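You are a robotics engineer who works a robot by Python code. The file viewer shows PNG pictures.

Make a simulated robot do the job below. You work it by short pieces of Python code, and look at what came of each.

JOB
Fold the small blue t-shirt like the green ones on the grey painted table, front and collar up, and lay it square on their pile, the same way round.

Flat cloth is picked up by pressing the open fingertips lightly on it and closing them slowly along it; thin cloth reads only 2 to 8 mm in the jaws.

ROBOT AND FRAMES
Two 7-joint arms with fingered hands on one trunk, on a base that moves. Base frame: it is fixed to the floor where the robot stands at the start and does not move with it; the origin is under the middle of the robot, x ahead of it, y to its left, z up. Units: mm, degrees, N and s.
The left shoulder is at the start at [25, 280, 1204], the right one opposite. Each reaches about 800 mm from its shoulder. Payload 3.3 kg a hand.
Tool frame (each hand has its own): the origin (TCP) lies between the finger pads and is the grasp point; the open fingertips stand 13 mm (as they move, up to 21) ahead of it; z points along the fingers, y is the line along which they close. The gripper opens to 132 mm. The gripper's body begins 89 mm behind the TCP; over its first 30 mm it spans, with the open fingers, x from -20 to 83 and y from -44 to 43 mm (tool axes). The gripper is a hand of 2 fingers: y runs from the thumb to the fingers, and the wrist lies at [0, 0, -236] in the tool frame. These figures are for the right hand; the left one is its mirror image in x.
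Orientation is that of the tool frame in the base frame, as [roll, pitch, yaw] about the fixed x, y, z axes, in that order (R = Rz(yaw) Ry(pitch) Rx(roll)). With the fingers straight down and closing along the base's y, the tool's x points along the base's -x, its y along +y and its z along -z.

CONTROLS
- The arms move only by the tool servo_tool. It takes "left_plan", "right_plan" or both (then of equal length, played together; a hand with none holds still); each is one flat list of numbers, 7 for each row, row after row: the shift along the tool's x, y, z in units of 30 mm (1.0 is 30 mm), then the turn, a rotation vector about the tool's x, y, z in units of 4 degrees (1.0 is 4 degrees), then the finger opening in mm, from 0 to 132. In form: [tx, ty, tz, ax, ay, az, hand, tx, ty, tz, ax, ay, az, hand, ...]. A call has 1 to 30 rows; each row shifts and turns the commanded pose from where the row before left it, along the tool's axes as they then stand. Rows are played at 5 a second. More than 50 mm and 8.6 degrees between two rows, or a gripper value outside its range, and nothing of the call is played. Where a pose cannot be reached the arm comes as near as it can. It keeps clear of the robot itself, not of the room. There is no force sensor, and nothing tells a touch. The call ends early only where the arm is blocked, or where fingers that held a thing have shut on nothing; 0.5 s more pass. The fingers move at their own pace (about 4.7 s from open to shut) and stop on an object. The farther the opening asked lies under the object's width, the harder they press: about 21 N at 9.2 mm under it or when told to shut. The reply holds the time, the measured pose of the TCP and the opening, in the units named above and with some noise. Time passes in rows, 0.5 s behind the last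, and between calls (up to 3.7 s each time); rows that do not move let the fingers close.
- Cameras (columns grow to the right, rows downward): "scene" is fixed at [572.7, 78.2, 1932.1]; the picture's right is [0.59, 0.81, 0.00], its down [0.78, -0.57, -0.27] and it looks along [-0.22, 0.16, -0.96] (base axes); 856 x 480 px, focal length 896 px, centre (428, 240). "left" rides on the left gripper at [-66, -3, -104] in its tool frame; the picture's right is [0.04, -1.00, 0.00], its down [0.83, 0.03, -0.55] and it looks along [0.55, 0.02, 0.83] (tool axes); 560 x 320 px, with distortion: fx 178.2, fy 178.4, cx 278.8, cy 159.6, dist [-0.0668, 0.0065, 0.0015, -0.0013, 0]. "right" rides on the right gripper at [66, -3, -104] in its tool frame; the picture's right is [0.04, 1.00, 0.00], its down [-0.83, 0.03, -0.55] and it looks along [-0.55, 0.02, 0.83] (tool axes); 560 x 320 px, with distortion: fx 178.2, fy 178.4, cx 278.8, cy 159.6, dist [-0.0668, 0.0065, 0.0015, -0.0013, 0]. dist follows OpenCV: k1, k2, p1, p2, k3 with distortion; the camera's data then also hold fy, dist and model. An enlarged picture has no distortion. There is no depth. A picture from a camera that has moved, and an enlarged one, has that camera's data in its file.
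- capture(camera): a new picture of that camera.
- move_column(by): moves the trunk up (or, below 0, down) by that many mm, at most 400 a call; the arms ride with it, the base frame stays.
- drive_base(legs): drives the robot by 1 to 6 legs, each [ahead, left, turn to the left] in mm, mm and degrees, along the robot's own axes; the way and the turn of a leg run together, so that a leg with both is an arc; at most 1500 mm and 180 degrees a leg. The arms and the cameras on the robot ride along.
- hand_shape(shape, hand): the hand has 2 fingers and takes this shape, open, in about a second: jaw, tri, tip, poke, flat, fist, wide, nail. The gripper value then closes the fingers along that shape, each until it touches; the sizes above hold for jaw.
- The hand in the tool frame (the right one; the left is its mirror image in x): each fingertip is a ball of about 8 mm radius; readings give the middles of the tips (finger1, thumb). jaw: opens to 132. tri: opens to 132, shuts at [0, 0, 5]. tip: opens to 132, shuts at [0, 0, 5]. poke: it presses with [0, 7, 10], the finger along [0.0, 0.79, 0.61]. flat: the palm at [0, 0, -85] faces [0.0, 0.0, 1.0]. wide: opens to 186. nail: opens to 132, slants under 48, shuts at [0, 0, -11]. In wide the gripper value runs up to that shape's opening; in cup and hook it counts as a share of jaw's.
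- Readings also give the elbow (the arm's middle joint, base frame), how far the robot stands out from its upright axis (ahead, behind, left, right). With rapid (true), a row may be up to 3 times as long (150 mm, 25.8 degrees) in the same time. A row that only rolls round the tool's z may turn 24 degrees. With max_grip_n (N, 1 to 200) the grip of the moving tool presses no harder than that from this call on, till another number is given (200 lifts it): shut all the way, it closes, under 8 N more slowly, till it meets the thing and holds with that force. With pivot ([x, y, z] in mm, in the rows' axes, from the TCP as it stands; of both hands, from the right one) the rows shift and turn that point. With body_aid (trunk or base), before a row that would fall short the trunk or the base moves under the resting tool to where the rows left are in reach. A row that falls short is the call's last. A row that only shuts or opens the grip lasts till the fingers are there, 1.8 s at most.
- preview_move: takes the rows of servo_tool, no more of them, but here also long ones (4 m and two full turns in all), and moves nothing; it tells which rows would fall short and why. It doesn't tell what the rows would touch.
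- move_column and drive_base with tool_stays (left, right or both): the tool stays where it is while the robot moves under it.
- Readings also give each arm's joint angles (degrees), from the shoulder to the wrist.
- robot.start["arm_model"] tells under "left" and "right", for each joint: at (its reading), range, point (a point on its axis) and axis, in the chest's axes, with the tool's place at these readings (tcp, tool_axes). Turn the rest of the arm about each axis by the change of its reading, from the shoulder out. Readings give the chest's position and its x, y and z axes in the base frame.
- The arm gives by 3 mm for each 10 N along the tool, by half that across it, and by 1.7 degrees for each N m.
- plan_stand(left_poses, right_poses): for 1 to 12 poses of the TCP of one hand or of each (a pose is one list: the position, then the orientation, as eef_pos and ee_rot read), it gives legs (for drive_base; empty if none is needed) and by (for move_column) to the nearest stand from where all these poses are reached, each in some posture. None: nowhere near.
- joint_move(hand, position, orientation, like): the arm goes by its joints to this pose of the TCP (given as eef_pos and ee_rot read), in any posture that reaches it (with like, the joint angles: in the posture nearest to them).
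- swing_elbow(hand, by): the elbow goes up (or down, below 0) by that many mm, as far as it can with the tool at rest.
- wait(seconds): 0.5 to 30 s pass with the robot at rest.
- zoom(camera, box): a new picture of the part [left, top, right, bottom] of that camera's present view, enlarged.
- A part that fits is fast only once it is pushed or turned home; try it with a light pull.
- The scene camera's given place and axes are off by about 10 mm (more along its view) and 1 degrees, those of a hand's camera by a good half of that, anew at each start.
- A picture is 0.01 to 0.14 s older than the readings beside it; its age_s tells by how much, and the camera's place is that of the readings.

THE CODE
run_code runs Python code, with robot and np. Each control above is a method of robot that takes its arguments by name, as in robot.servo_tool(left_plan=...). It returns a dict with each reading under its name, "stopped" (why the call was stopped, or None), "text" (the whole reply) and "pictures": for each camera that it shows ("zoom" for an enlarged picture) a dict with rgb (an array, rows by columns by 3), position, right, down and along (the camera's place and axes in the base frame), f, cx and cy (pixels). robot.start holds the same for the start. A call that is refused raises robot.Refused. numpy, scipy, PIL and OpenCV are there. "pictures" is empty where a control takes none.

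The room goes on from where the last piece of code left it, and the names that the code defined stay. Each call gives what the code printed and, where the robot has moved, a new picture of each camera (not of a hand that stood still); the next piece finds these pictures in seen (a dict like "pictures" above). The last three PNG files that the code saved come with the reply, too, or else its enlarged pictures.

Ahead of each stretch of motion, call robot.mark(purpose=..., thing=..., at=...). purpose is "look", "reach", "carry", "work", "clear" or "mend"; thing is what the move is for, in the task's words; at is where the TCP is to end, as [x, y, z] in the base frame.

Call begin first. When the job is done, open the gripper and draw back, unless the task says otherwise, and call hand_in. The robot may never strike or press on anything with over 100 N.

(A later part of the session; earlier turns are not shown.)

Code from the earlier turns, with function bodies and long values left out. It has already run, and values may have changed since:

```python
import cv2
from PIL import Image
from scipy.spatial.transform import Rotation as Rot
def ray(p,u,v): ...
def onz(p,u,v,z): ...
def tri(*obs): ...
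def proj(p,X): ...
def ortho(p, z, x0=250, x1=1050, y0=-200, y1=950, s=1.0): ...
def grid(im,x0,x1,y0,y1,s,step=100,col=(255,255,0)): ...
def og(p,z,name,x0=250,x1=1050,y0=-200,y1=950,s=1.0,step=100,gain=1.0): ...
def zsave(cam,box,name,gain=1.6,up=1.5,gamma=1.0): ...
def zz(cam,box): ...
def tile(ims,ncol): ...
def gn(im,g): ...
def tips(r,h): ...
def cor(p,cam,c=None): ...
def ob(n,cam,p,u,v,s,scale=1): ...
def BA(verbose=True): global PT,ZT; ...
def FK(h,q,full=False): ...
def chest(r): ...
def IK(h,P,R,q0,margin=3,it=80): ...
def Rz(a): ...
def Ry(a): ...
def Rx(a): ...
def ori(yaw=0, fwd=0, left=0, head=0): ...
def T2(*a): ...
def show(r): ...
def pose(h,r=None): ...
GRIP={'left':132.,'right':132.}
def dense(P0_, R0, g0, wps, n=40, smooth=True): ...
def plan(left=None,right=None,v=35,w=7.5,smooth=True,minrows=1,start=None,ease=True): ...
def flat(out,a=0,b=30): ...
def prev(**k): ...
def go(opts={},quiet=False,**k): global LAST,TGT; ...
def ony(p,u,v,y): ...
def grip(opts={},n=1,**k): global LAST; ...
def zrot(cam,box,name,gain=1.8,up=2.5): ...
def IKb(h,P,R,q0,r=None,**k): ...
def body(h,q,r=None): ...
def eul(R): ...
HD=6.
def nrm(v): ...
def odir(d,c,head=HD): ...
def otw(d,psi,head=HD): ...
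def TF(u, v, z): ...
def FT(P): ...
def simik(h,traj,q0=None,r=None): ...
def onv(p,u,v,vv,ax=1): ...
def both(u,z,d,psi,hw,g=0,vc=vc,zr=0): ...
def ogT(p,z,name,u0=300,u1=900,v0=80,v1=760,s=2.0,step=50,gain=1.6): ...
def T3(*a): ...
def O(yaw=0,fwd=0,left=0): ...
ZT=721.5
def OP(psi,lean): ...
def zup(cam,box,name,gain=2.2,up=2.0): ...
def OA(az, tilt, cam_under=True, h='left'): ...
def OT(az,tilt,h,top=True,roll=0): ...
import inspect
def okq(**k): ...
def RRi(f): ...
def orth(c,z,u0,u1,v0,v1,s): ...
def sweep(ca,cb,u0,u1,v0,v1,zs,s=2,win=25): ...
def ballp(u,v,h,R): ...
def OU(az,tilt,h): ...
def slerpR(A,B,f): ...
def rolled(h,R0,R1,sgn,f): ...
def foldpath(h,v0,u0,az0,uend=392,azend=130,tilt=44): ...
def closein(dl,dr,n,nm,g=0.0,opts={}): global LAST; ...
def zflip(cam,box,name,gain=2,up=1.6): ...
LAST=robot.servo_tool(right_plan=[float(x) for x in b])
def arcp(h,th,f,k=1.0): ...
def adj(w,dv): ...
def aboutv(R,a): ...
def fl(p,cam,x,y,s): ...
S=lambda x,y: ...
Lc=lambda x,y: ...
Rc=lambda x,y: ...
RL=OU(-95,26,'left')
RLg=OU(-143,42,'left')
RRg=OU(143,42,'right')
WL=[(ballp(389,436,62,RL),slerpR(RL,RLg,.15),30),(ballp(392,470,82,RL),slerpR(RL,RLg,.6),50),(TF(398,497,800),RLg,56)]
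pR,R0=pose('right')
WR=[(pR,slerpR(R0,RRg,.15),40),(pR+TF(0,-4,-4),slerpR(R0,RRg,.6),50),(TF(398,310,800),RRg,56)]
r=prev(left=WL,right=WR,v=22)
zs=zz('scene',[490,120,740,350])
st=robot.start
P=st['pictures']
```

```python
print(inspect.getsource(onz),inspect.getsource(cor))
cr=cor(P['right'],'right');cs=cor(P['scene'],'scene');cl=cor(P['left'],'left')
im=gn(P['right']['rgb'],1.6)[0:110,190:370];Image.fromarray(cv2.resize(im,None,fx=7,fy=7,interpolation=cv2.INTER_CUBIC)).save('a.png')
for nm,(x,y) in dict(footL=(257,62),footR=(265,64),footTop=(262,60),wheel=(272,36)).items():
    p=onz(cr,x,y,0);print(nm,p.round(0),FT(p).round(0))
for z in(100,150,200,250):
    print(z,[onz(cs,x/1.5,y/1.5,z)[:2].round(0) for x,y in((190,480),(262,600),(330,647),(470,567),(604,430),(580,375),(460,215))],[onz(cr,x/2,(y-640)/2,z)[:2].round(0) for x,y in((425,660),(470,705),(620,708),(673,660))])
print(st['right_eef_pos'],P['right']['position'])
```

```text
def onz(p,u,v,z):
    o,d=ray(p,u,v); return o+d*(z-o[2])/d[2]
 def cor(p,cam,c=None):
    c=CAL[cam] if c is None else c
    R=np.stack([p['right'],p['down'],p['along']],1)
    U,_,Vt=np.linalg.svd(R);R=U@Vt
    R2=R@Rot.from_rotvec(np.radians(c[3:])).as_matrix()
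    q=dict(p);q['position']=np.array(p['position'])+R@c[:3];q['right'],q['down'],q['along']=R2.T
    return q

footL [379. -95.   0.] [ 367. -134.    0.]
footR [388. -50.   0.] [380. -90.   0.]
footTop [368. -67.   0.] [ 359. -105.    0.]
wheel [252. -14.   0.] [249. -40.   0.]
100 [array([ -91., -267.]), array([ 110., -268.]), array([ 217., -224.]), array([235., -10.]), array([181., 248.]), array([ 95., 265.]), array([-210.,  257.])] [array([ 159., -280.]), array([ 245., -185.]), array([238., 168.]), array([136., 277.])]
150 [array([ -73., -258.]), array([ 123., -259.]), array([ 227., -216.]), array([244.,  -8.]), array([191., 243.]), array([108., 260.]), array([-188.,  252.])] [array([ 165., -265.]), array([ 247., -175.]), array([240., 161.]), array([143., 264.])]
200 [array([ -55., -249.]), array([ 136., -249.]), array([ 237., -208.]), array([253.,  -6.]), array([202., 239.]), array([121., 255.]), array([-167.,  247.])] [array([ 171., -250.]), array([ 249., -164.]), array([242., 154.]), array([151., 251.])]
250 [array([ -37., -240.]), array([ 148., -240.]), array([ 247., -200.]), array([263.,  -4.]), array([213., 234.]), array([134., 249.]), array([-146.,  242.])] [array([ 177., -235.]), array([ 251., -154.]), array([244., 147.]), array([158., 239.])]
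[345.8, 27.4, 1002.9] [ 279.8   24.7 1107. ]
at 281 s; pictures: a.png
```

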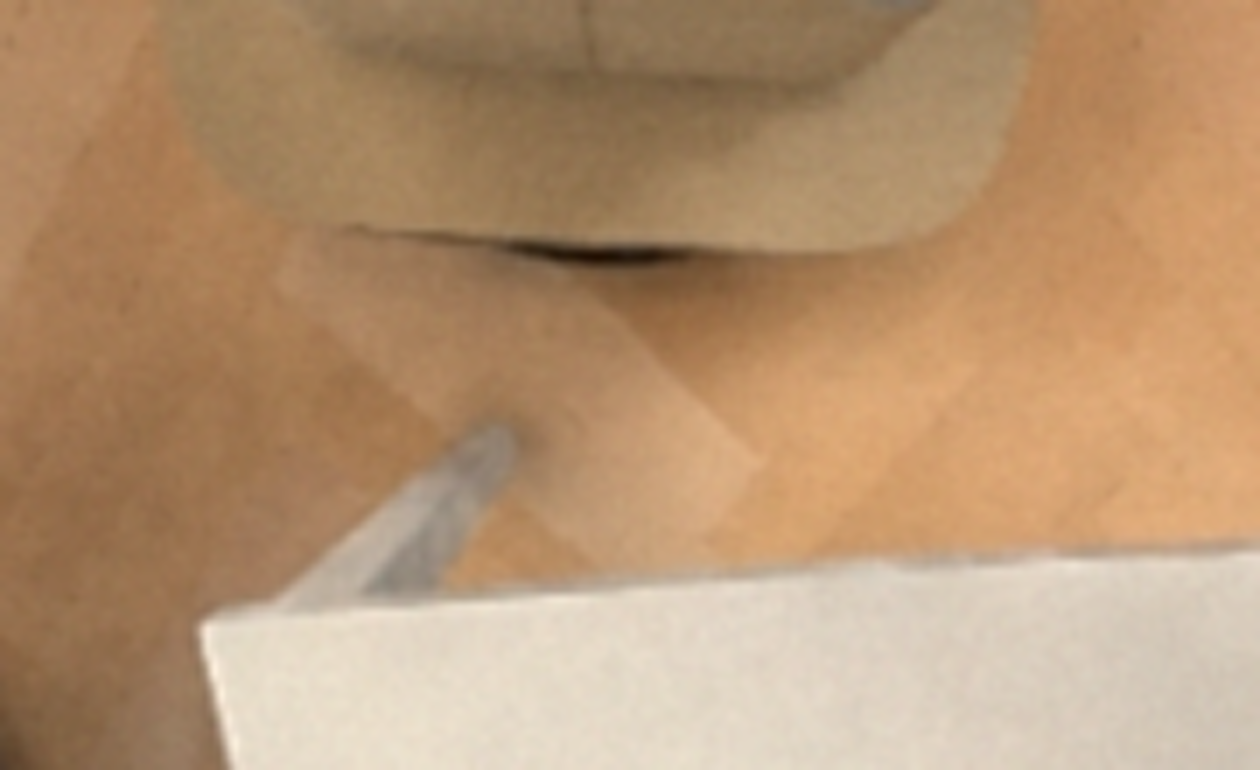

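```python
PH=5.5;PC=np.array([719.,88.])
def PF(s,t,z):
    h=np.radians(PH);return TF(PC[0]+s*np.cos(h)-t*np.sin(h),PC[1]+s*np.sin(h)+t*np.cos(h),z)
b0=np.r_[LAST['chest position'][:2],0];b0=np.r_[LAST['robot x, y, heading'][:2],0];print(FT(b0))
def emul(w,ub,vb,yaw,dz):
    B=TF(ub,vb,0);Q=Rz(-yaw)
    return (b0+Q@(w[0]-B)+[0,0,dz],Q@w[1],w[2])
for vb,ub,yaw in((200,166,0),(200,156,-6),(205,146,-12)):
  for dz in(0,60,120):
    for azl,tl in((-35,44),(-35,52)):
        WL=[(TF(450,500,900),OU(-100,44,'left'),0),emul((PF(-60,58,960),OU(-70,44,'left'),0),ub,vb,yaw,dz),emul((PF(78,58,780),OU(azl+PH,tl,'left'),0),ub,vb,yaw,dz)]
        WR=[(TF(450,310,900),OU(100,44,'right'),0),emul((PF(-60,-58,960),OU(80,44,'right'),0),ub,vb,yaw,dz),emul((PF(78,-58,780),OU(-azl+PH,tl,'right'),0),ub,vb,yaw,dz)]
        n,t,traj=okq(left=WL,right=WR,v=50,w=12)
        print(vb,ub,yaw,dz,azl,tl,simik('left',traj['left'])[-1].round(0)[[1,3,7]],simik('right',traj['right'])[-1].round(0)[[1,3,7]],t[:120])
```

```text
[166. 426.   0.]
200 166 0 0 -35 44 [-9. 39.  0.] [26. 59.  0.] every row is in reach
200 166 0 0 -35 52 [-2. 52.  0.] [31. 66.  0.] every row is in reach
200 166 0 60 -35 44 [-7. 46.  0.] [29. 65.  0.] every row is in reach
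200 166 0 60 -35 52 [ 0. 60.  0.] [34. 72.  0.] every row is in reach
200 166 0 120 -35 44 [-7. 48.  0.] [29. 67.  0.] every row is in reach
200 166 0 120 -35 52 [ 1. 63.  0.] [35. 75.  0.] every row is in reach
200 156 -6 0 -35 44 [ 2. 51.  0.] [ 7. 32.  1.] every row is in reach
200 156 -6 0 -35 52 [ 8. 62.  0.] [15. 44.  0.] every row is in reach
200 156 -6 60 -35 44 [ 3. 57.  0.] [11. 41.  0.] every row is in reach
200 156 -6 60 -35 52 [ 9. 68.  0.] [19. 53.  0.] every row is in reach
200 156 -6 120 -35 44 [ 3. 58.  0.] [11. 40.  0.] every row is in reach
200 156 -6 120 -35 52 [10. 71.  0.] [20. 55.  0.] every row is in reach
205 146 -12 0 -35 44 [11. 60.  0.] [-7. 20. 79.] right hand would fall short: row 15, 16 (row 15: the arm is stretched; short by 34.0 mm and 4.0 degrees; the last pose i
205 146 -12 0 -35 52 [16. 69.  0.] [-4. 20. 41.] right hand would fall short: row 16 (row 16: the arm is stretched; short by 19.0 mm and 2.0 degrees; the last pose is in
205 146 -12 60 -35 44 [12. 65.  0.] [-9. 13. 18.] every row is in reach
205 146 -12 60 -35 52 [18. 75.  0.] [-8.  9.  1.] every row is in reach
205 146 -12 120 -35 44 [12. 66.  0.] [-11.  11.   2.] every row is in reach
205 146 -12 120 -35 52 [18. 77.  0.] [-9.  5.  1.] every row is in reach
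at 281 s; pictures: scene
```

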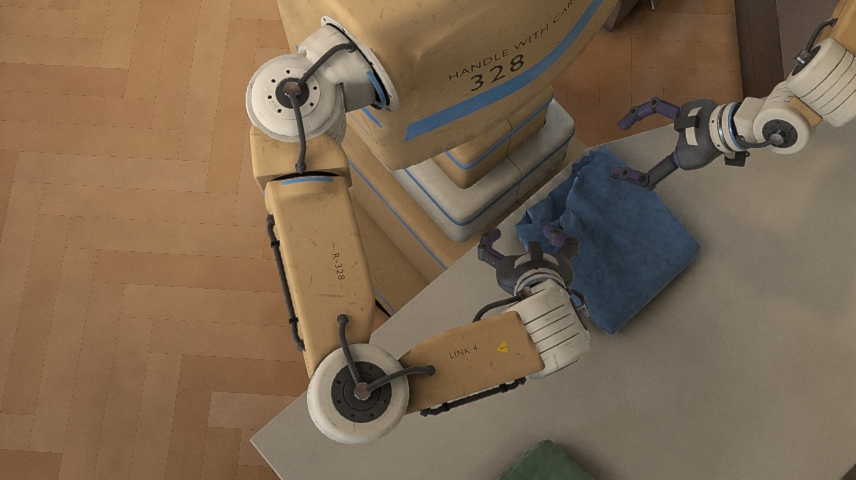

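```python
zl=zflip('left',[380,90,560,300],'a.png',gain=2.2,up=2)
Image.fromarray(cv2.resize(gn(P['right']['rgb'],1.8)[90:320,120:290],None,fx=4,fy=4,interpolation=cv2.INTER_CUBIC)).save('b.png')
for nm,(x,y) in dict(bottom=(222,125),bandL=(178,195),bandR=(232,222),topR=(213,305)).items():
    print(nm,[FT(onz(cr,x,y,z)).round(0) for z in(0,300,600,800,900)])
```

```text
bottom [array([ 725., -414.,    0.]), array([ 604., -303.,  300.]), array([ 484., -192.,  600.]), array([ 404., -118.,  800.]), array([364., -80., 900.])]
bandL [array([1346., -969.,    0.]), array([1056., -707.,  300.]), array([ 767., -444.,  600.]), array([ 574., -269.,  800.]), array([ 477., -182.,  900.])]
bandR [array([1741., -566.,    0.]), array([1344., -413.,  300.]), array([ 946., -261.,  600.]), array([ 682., -159.,  800.]), array([ 549., -108.,  900.])]
topR [array([ 4218., -1490.,     0.]), array([ 3146., -1086.,   300.]), array([2074., -682.,  600.]), array([1360., -412.,  800.]), array([1002., -277.,  900.])]
at 281 s; pictures: a.png, b.png
```

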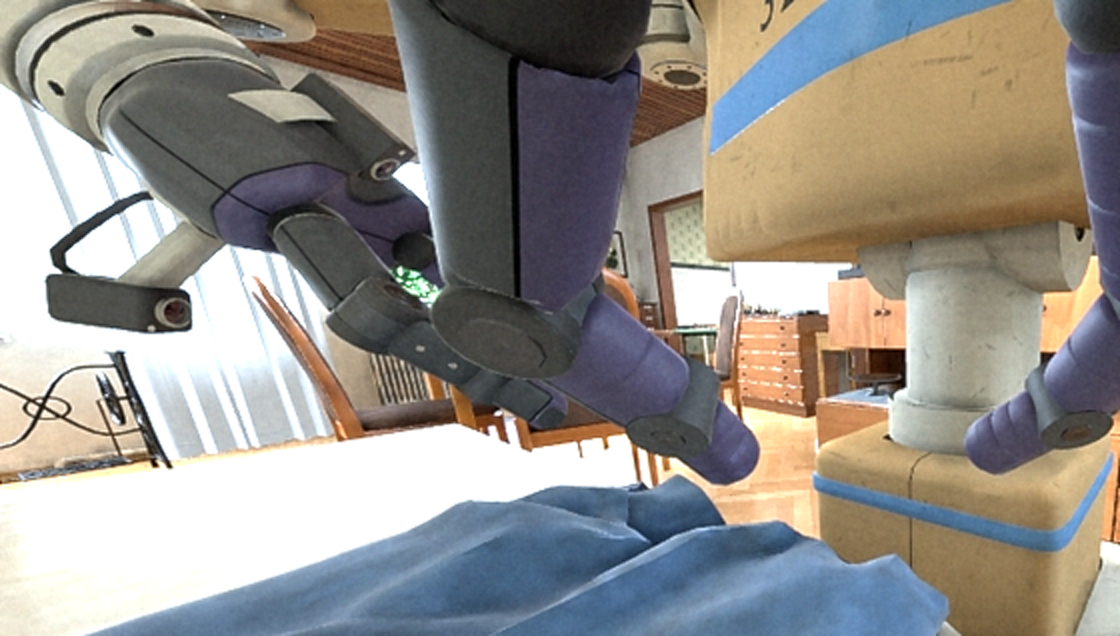

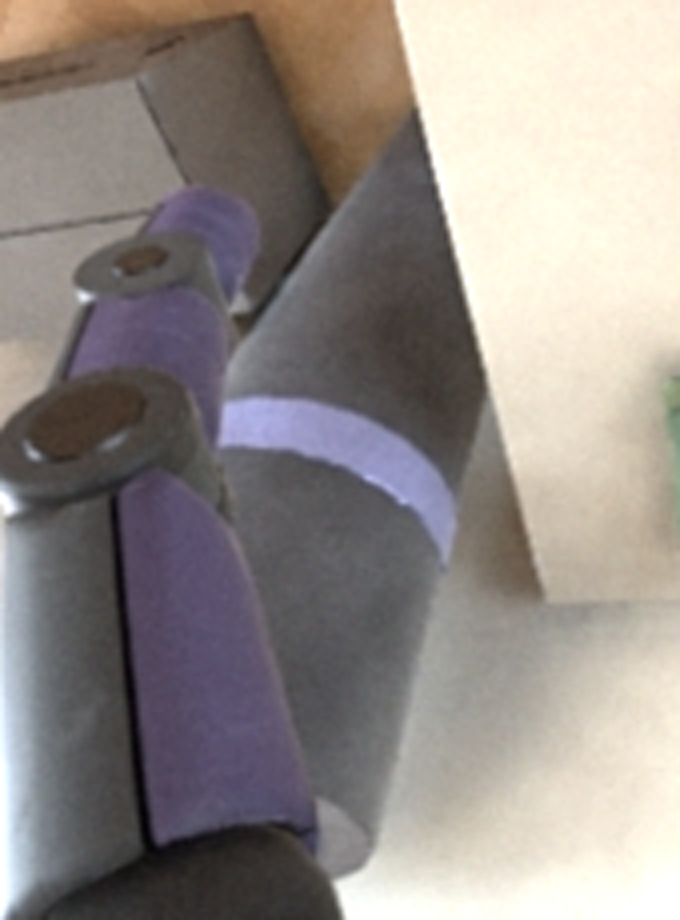

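```python
def RT(ax,a): return Rot.from_rotvec(np.radians(a)*nrm(Rz(HD)@np.array(ax,float))).as_matrix()
AZ=150;TI=42
def ridge(h): 
    a=np.radians(-AZ if h=='left' else AZ);return np.array([np.cos(a),np.sin(a),0])
def inward(h):
    a=np.radians(AZ-90);return np.array([np.cos(a),-np.sin(a) if h=='left' else np.sin(a),0])
def Rflip(h,th,beta,ti=TI):
    s=1 if h=='left' else -1
    return RT((0,1,0),th)@RT(ridge(h),s*beta)@OU(-s*AZ,ti,h)
def desc(R,h):
    Q=Rz(-HD)@R;d=Q[:,2];return 'az %.0f tilt %.0f y %s camz %.2f'%(np.degrees(np.arctan2(d[1],d[0])),np.degrees(np.arccos(-d[2])),Q[:,1].round(2),Q[2,0]*(-1 if h=='left' else 1))
for h in('left','right'):
    print(h,inward(h).round(2))
    for th,b in((0,0),(0,15),(0,-15),(45,45),(45,-45),(90,90),(90,-90),(180,180)): print(th,b,desc(Rflip(h,th,b),h))
```

```text
left [ 0.5  -0.87  0.  ]
0 0 az -150 tilt 42 y [-0.5   0.87  0.  ] camz -0.67
0 15 az -134 tilt 44 y [-0.48  0.84 -0.26] camz -0.65
0 -15 az -166 tilt 44 y [-0.48  0.84  0.26] camz -0.65
45 45 az -127 tilt 82 y [-0.75  0.61 -0.25] camz -0.96
45 -45 az 173 tilt 103 y [0.25 0.61 0.75] camz -0.62
90 90 az -90 tilt 102 y [-1.  0.  0.] camz -0.98
90 -90 az 90 tilt 162 y [ 1.  0. -0.] camz -0.31
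180 180 az -30 tilt 42 y [-0.5  -0.87  0.  ] camz -0.67
right [0.5  0.87 0.  ]
0 0 az 150 tilt 42 y [-0.5  -0.87  0.  ] camz -0.67
0 15 az 134 tilt 44 y [-0.48 -0.84 -0.26] camz -0.65
0 -15 az 166 tilt 44 y [-0.48 -0.84  0.26] camz -0.65
45 45 az 127 tilt 82 y [-0.75 -0.61 -0.25] camz -0.96
45 -45 az -173 tilt 103 y [ 0.25 -0.61  0.75] camz -0.62
90 90 az 90 tilt 102 y [-1.  0.  0.] camz -0.98
90 -90 az -90 tilt 162 y [1. 0. 0.] camz -0.31
180 180 az 30 tilt 42 y [-0.5   0.87  0.  ] camz -0.67
at 281 s; pictures: none, as the robot has not moved
```

```python
def gpose(h,Bi_uv,dist,dh,hb=7.4):
    n=inward(h);rho=np.degrees(np.arcsin(dh/dist));R=Rflip(h,0,rho)
    hor=np.sqrt(dist**2-dh**2)
    Bi=np.array([Bi_uv[0],Bi_uv[1],ZT+hb+dh]);Bo=Bi-n*hor-[0,0,dh]
    return TF(*((Bi+Bo)/2))-5*R[:,2],R,Bo
BiL=(406,457);BiR=(408,355)
gl,Rl,Bo=gpose('left',BiL,71,5.5);print(FT(gl),Bo);gr,Rr,Bo=gpose('right',BiR,71,5.5);print(FT(gr),Bo)
WL=[(gl+TF(0,3,32),Rl,55),(gl,Rl,55)];WR=[(gr+TF(0,-2,32),Rr,55),(gr,Rr,55)]
def liftw(h,th,tilt,az,roll,r=172,c=571,k=1.0):
    s=1 if h=='left' else -1;t=np.radians(th);v=(467 if h=='left' else 345)
    R=OU(-s*az,tilt,h)@Rz(-s*roll)
    return (TF(c-k*r*np.cos(t),v,ZT+14+k*r*np.sin(t)),R,0)
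n,t,traj=okq(left=WL+[(TF(430,467,830),Rflip('left',25,40),0),(TF(560,467,950),OU(-90,82,'left'),0)],right=WR+[(TF(430,345,830),Rflip('right',25,40),0),(TF(560,345,950),OU(90,82,'right'),0)],v=30,w=8);print(n,t)
for h in('left','right'): print(simik(h,traj[h]).round(0)[[4,10,-1]])
if 'every row' in t:
    robot.mark(purpose='reach',thing='both shoulder corners of the folded blue t-shirt',at=[float(x) for x in gr])
    go(left=WL,right=WR,v=16)
    for h in('left','right'): print([FT(t).round(1) for t in tips(LAST,h)])
    zs=zz('scene',[490,120,740,350]);ogT(cor(zs,'scene'),ZT+12,'a.png',u0=330,u1=620,v0=270,v1=560,s=3.6,step=25,gain=2)
    zl=zflip('left',[180,70,380,200],'b.png',up=1.8);zr=zflip('right',[180,70,380,200],'c.png',up=1.8)
```

```text
[391.1 489.6 735.4] [370.60667436 518.30303826 728.9       ]
[393.1 322.4 735.4] [372.60667436 293.69696174 728.9       ]
15 every row is in reach
[[ 75.  26. -95.  96. -61.  28. -81.   0.]
 [ 64.  41. -74.  99. -46.  42. -67.   0.]
 [ 57.  45. -56. 104. -36.  28. -32.   0.]]
[[  80.   32. -103.   99.  -55.   32.  -83.    0.]
 [  70.   47.  -83.  100.  -40.   48.  -66.    0.]
 [  62.   53.  -65.  105.  -28.   35.  -29.    0.]]
t 282.3 stopped None
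left [337.3, 528.2, 736.0] [-174.4, -42.0, -147.8] w 56.0 q [77.4, 21.2, -96.7, 97.1, -65.0, 23.4, -75.6] el [382.0, 830.0, 1022.0]
right [356.6, 361.6, 736.2] [-174.1, 41.8, -20.2] w 55.7 q [82.2, 27.9, -104.1, 101.6, -59.5, 26.5, -77.1] el [454.0, 82.0, 1044.0]
base [120.6, 441.0, 6.2] chest [135.1, 442.8, 1102.9]
left err [-0.4  0.4  0.6] 0.3
right err [-0.6 -0.1  0.8] 0.2
[array([370.7, 517.6, 729.6]), array([406.2, 456.7, 734.8])]
[array([371.7, 294.4, 730.2]), array([408.3, 354.6, 735.4])]
at 283 s; pictures: scene, right, left, a.png, b.png, c.png
```

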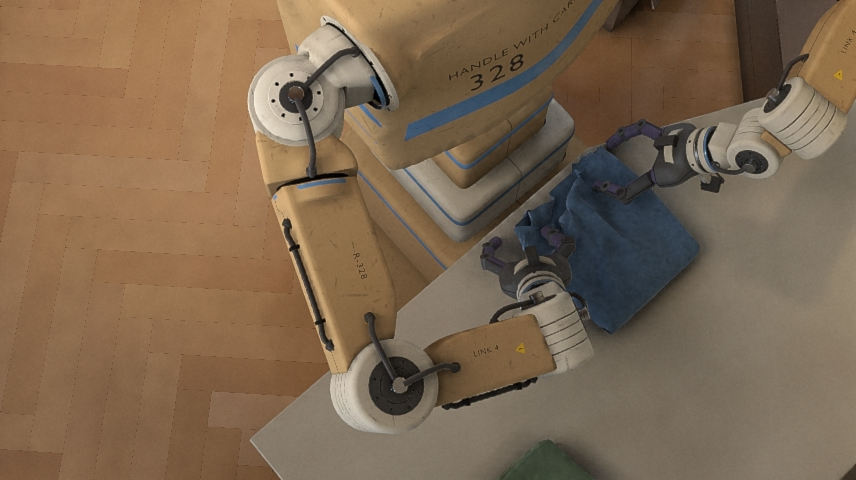

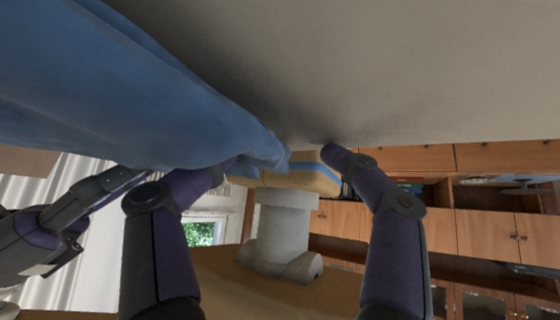

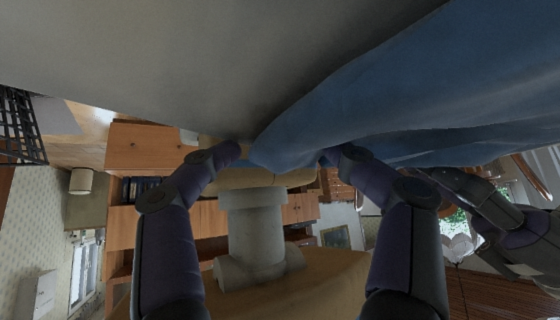

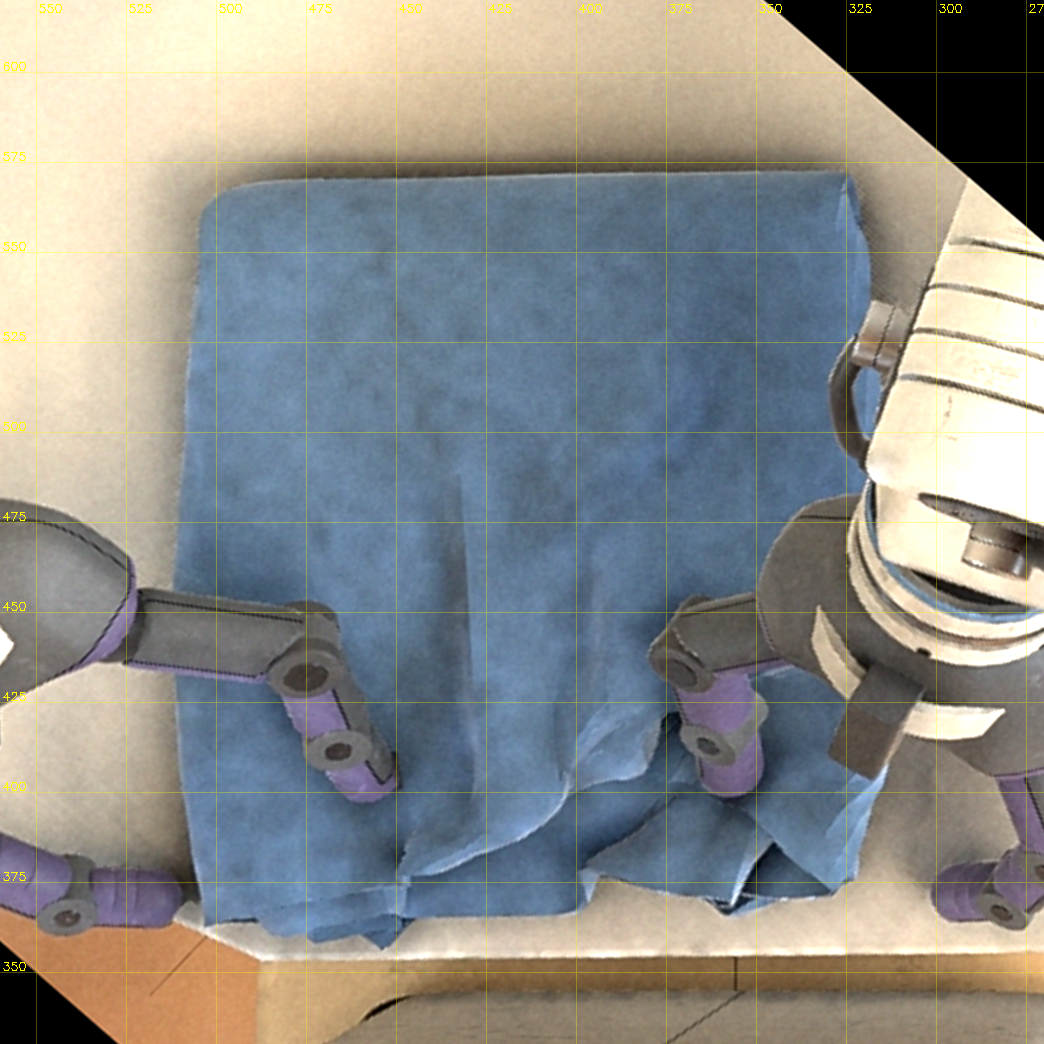

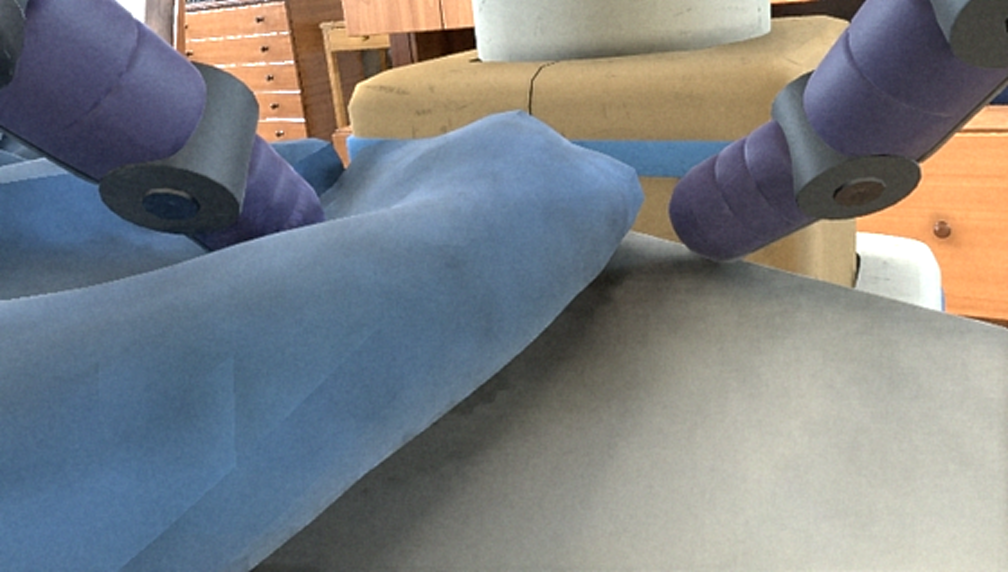

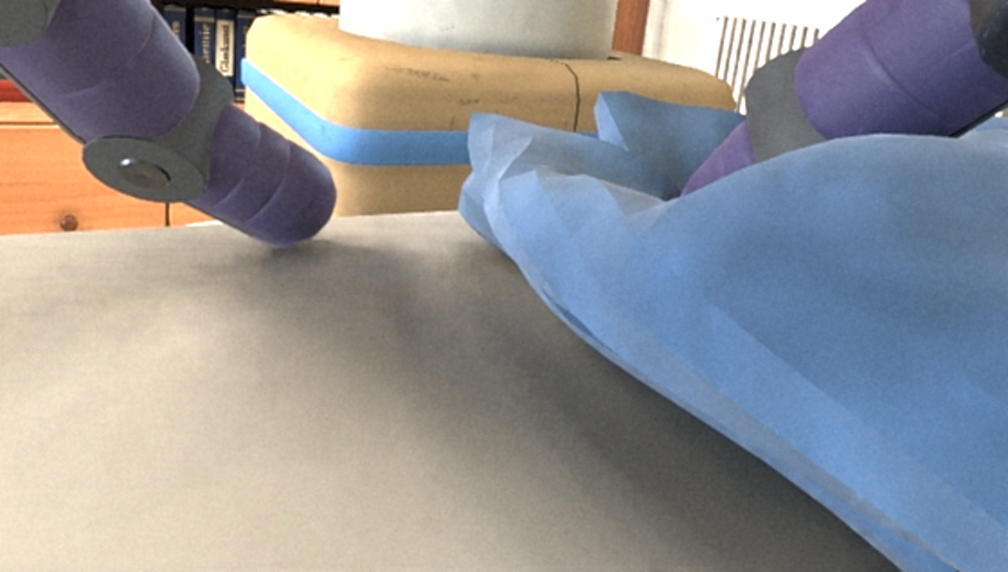

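```python
def rows_from(h,poses,g):
    p,R=poses[0];rows=[]
    for q,Q in poses[1:]:
        rows+=list(R.T@(q-p)/30)+list(np.degrees(Rot.from_matrix(R.T@Q).as_rotvec())/4)+[g];p,R=q,Q
    return [float(x) for x in rows]
PL={}
for h,Bi in(('left',BiL),('right',BiR)):
    ps=[gpose(h,Bi,71,5.5)[:2]]+[gpose(h,Bi,71-5.55*k,5.5+k*0.1,hb=7.0)[:2] for k in range(1,10)]
    PL[h]=rows_from(h,ps+[ps[-1]]*2,0)
r=robot.preview_move(left_plan=PL['left'],right_plan=PL['right']);print(r['text'][:80])
assert 'every row' in r['text']
LAST=robot.servo_tool(left_plan=PL['left'],right_plan=PL['right']);GRIP['left']=0;GRIP['right']=0;show(LAST)
for h in('left','right'): print([FT(t).round(1) for t in tips(LAST,h)])
zs=zsave('scene',[480,120,680,300],'a.png',gain=2.3,up=1.5)
zl=zflip('left',[180,70,380,200],'b.png',up=1.8);zr=zflip('right',[180,70,380,200],'c.png',up=1.8)
```

```text
every row is in reach
left fingertips at the last pose, as now bent (base frame)
t 285.2 stopped None
left [352.5, 508.3, 736.9] [-157.7, -39.7, -159.0] w 13.9 q [74.4, 25.5, -94.7, 100.3, -57.3, 19.2, -83.1] el [369.0, 850.0, 1010.0]
right [367.4, 385.9, 736.9] [-156.9, 39.5, -8.6] w 10.4 q [79.1, 32.3, -102.1, 104.0, -51.6, 22.7, -85.2] el [444.0, 61.0, 1032.0]
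base [120.7, 441.0, 6.2] chest [135.2, 443.2, 1102.3]
[array([392.6, 485.4, 729.2]), array([401.9, 468.5, 735.4])]
[array([396.2, 331.8, 729.3]), array([404.1, 348.2, 734.7])]
at 286 s; pictures: scene, right, left, a.png, b.png, c.png
```

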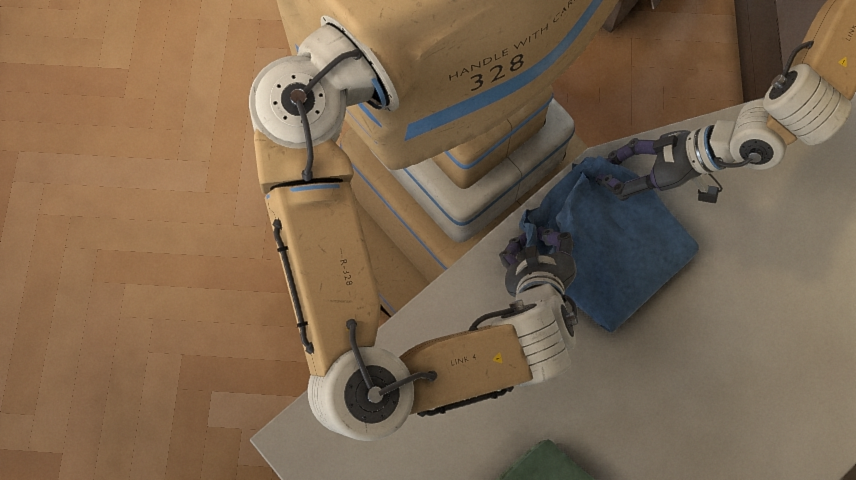

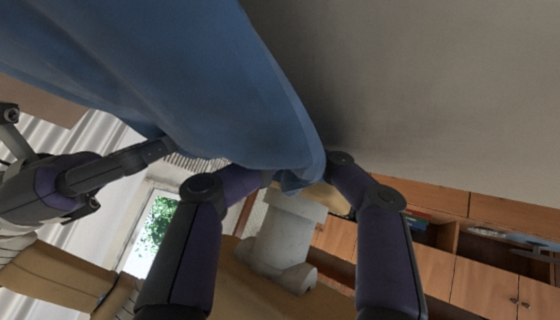

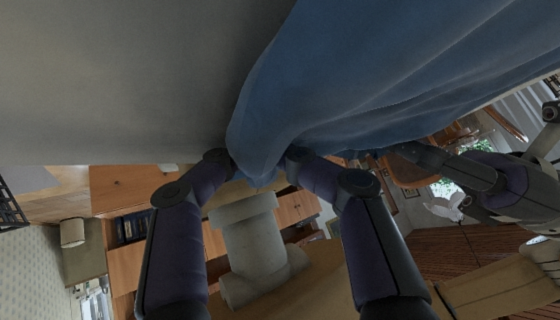

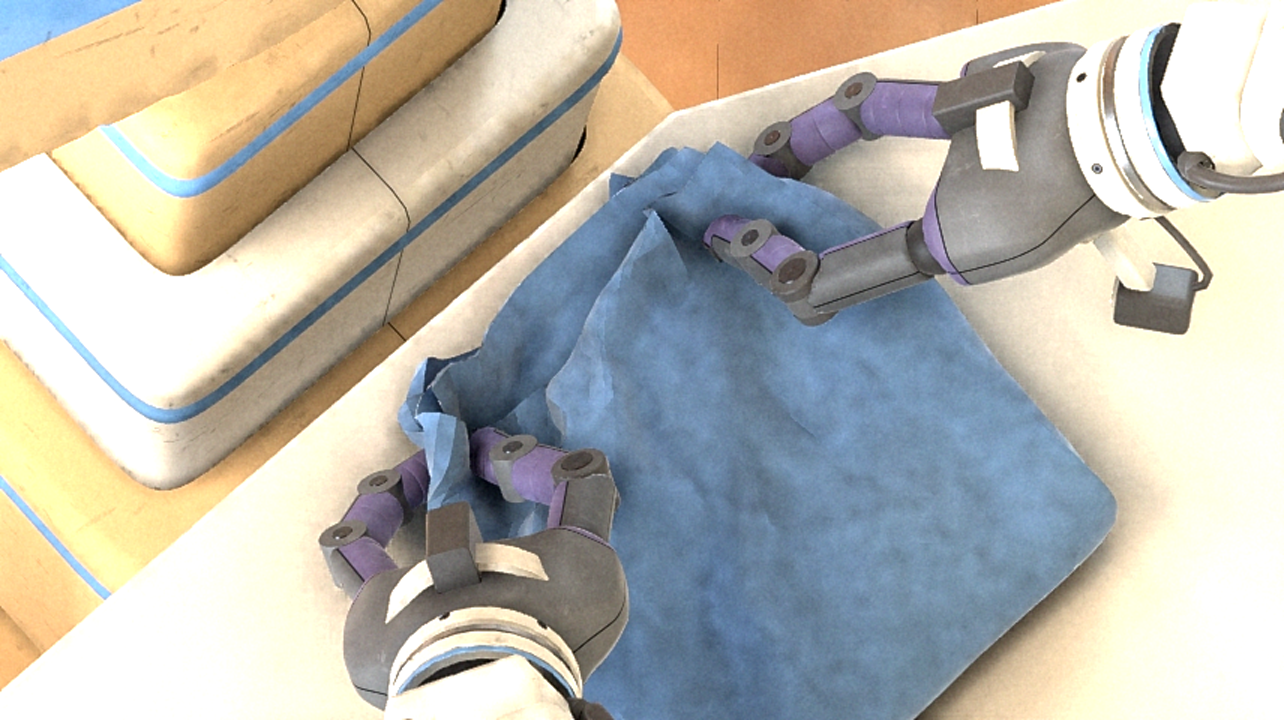

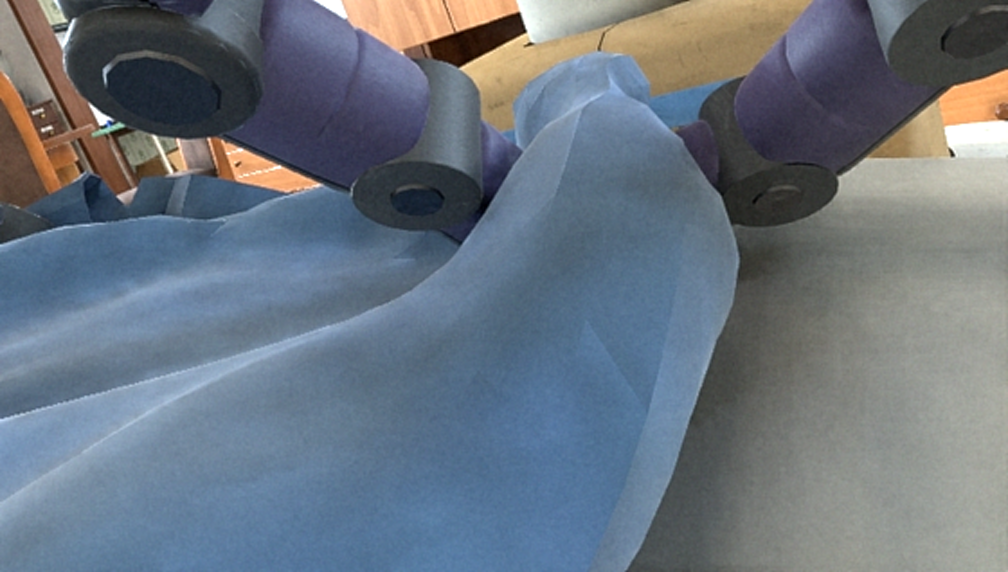

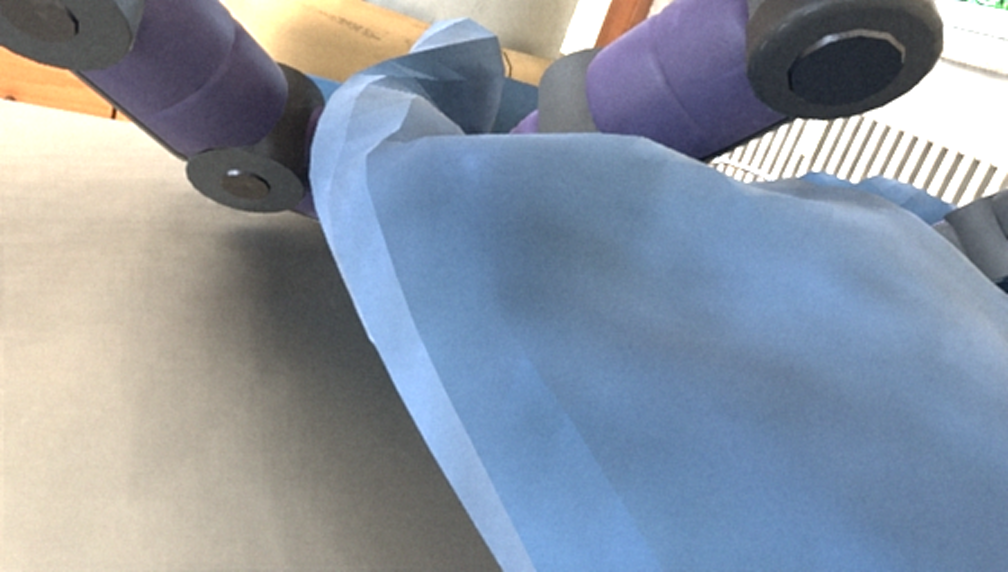

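```python
robot.mark(purpose='carry',thing='folded blue t-shirt to the green pile',at=[float(x) for x in PF(72,-58,783)])
WL=[(TF(403,474,776),Rflip('left',10,26),0)];WR=[(TF(405,340,776),Rflip('right',10,26),0)]
print(desc(WL[0][1],'left'))
r=prev(left=WL,right=WR,v=12)
assert 'every row' in r['text']
go(left=WL,right=WR,v=12)
zs=zsave('scene',[480,120,680,300],'a.png',gain=2.3,up=1.5)
zl=zflip('left',[160,30,400,200],'b.png',up=1.8);zr=zflip('right',[160,30,400,200],'c.png',up=1.8)
```

```text
az -130 tilt 54 y [-0.52  0.78 -0.35] camz -0.73
5 rows: every row is in reach
left fingertips at the last pose, as now bent (base frame): [[336.0, 527.0, 765.0], [348.0, 513.0, 772.0]]
right fingertips at the last pose, as now bent (base frame): [[357.0, 365.0, 766.0], [365.0, 382.0, 772.0]]
t 287.1 stopped None
left [350.6, 514.1, 774.1] [-148.2, -46.6, -164.5] w 10.1 q [73.1, 31.5, -91.1, 101.5, -55.3, 28.5, -85.5] el [353.0, 877.0, 1011.0]
right [366.5, 378.9, 773.9] [-148.8, 46.8, -3.9] w 6.7 q [78.7, 37.5, -99.4, 103.7, -50.7, 33.2, -87.2] el [434.0, 37.0, 1035.0]
base [120.6, 441.0, 6.2] chest [135.5, 442.9, 1102.6]
left err [-0.6  0.6 -1.9] 0.5
right err [-0.7 -1.6 -2.1] 0.1
at 289 s; pictures: scene, right, left, a.png, b.png, c.png
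```

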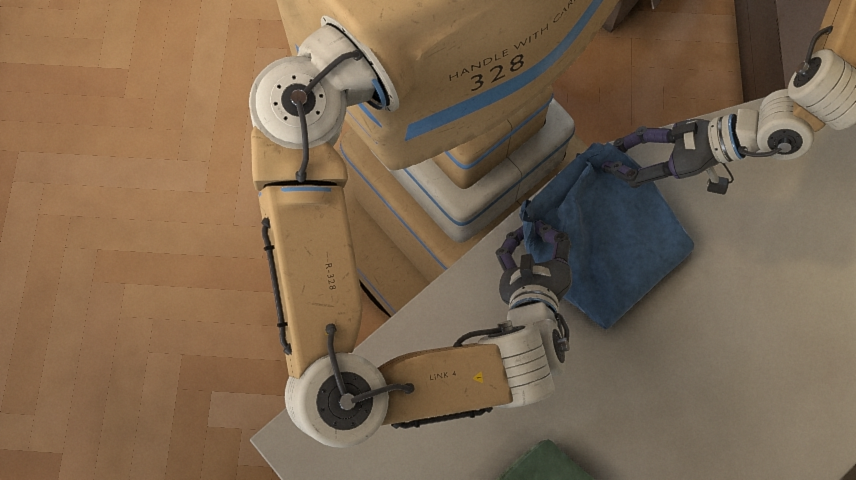

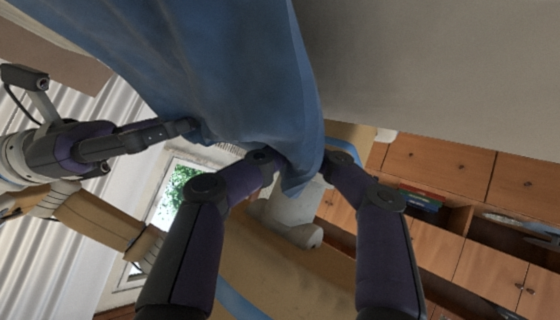

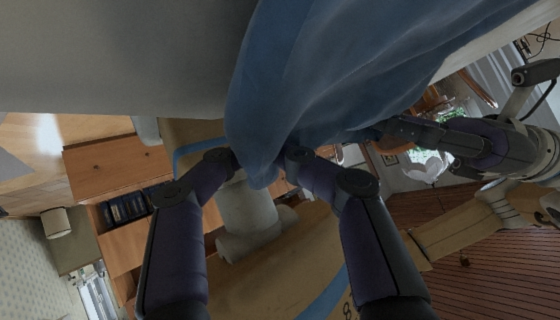

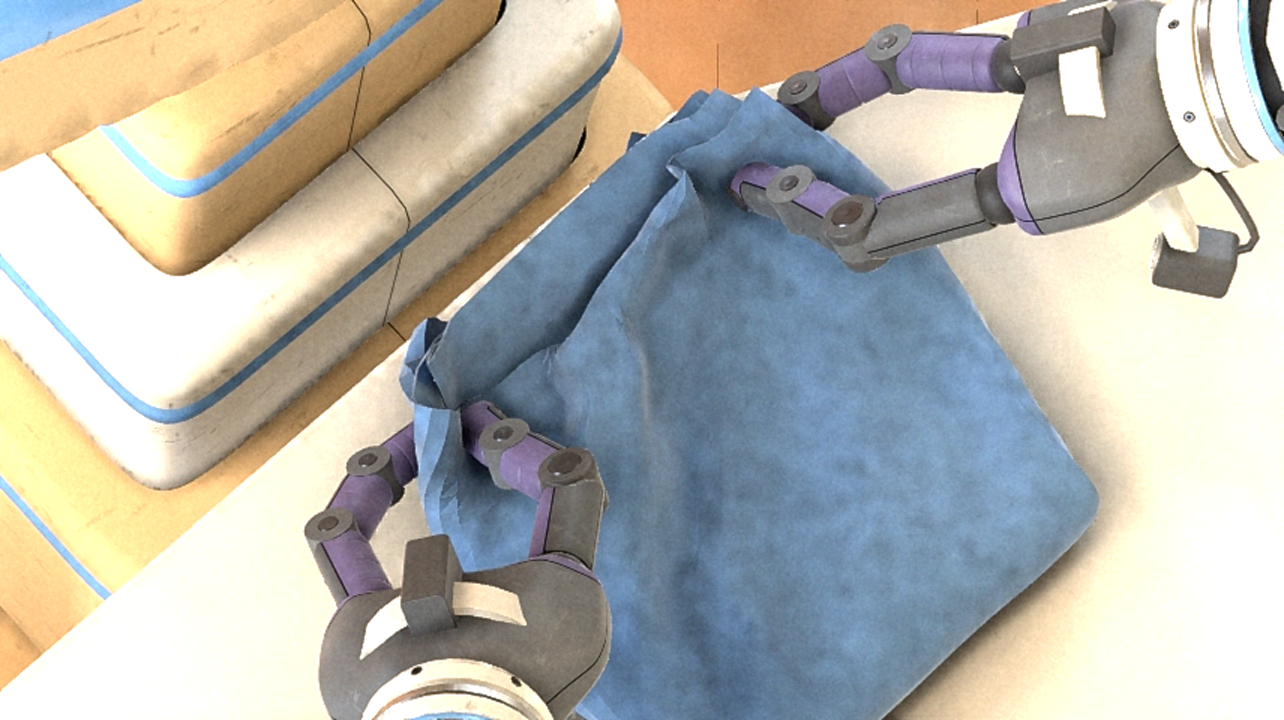

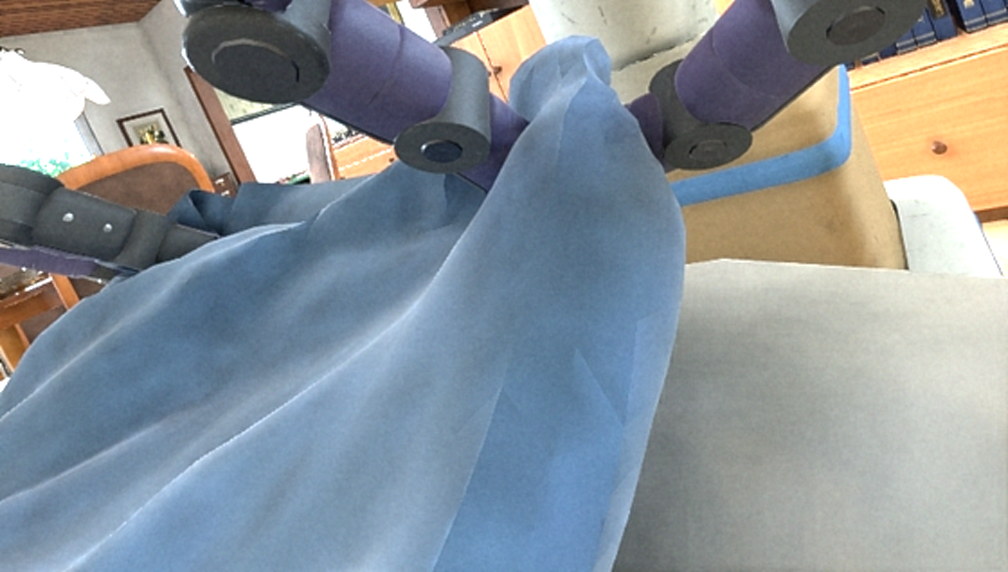

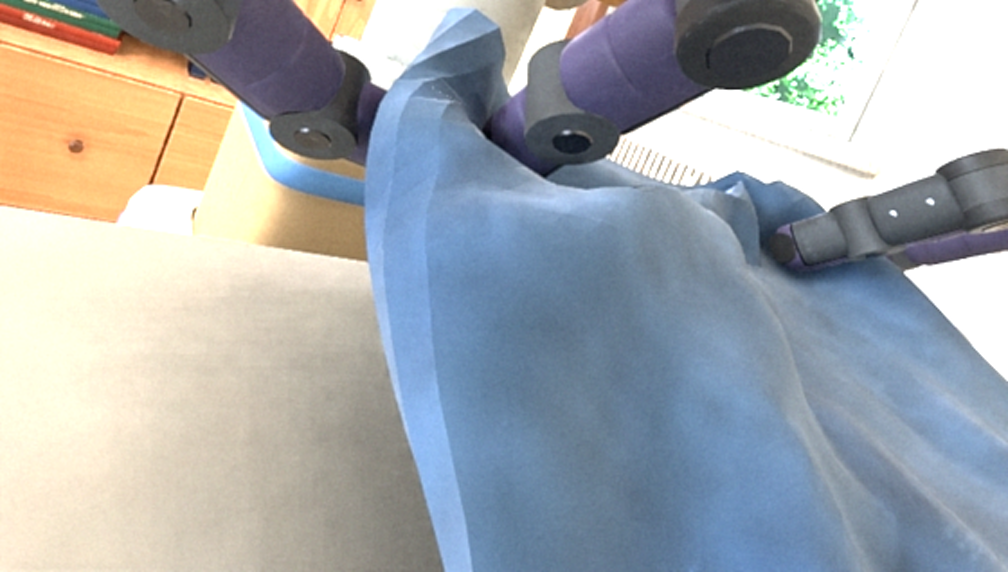

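```python
def upw(h,u,hh,R): return (TF(u,474 if h=='left' else 340,ZT+hh),R,0)
def hang(h,tilt=84,az=90): return OU(-az if h=='left' else az,tilt,h)
W={h:[upw(h,425,105,Rflip(h,30,40)),upw(h,480,158,slerpR(Rflip(h,30,40),hang(h),.55)),upw(h,545,195,slerpR(Rflip(h,30,40),hang(h),.9)),upw(h,570,238,hang(h))] for h in('left','right')}
r=prev(left=W['left'],right=W['right'],v=24,w=6)
assert 'every row' in r['text']
go(left=W['left'],right=W['right'],v=24,w=6)
zs=zsave('scene',[520,150,780,380],'a.png',gain=2.3,up=1.5)
zl=zflip('left',[0,0,560,320],'b.png',up=2);zr=zflip('right',[0,0,560,320],'c.png',up=2)
```

```text
14 rows: every row is in reach
left fingertips at the last pose, as now bent (base frame): [[495.0, 524.0, 959.0], [515.0, 527.0, 959.0]]
right fingertips at the last pose, as now bent (base frame): [[512.0, 399.0, 959.0], [532.0, 402.0, 959.0]]
t 296.3 stopped None
left [516.8, 531.3, 959.3] [-179.4, -84.2, -84.6] w 10.1 q [56.7, 45.2, -55.6, 103.3, -34.6, 30.9, -31.1] el [288.0, 932.0, 982.0]
right [531.4, 396.6, 959.8] [-179.8, 84.2, -84.1] w 6.7 q [60.9, 53.1, -63.3, 103.5, -27.3, 37.9, -29.0] el [374.0, -32.0, 1008.0]
base [120.6, 441.0, 6.2] chest [135.3, 442.9, 1102.1]
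left err [-0.5  0.3 -0.2] 0.2
right err [ 0.1 -1.1  0.3] 0.4
at 298 s; pictures: scene, right, left, a.png, b.png, c.png
```

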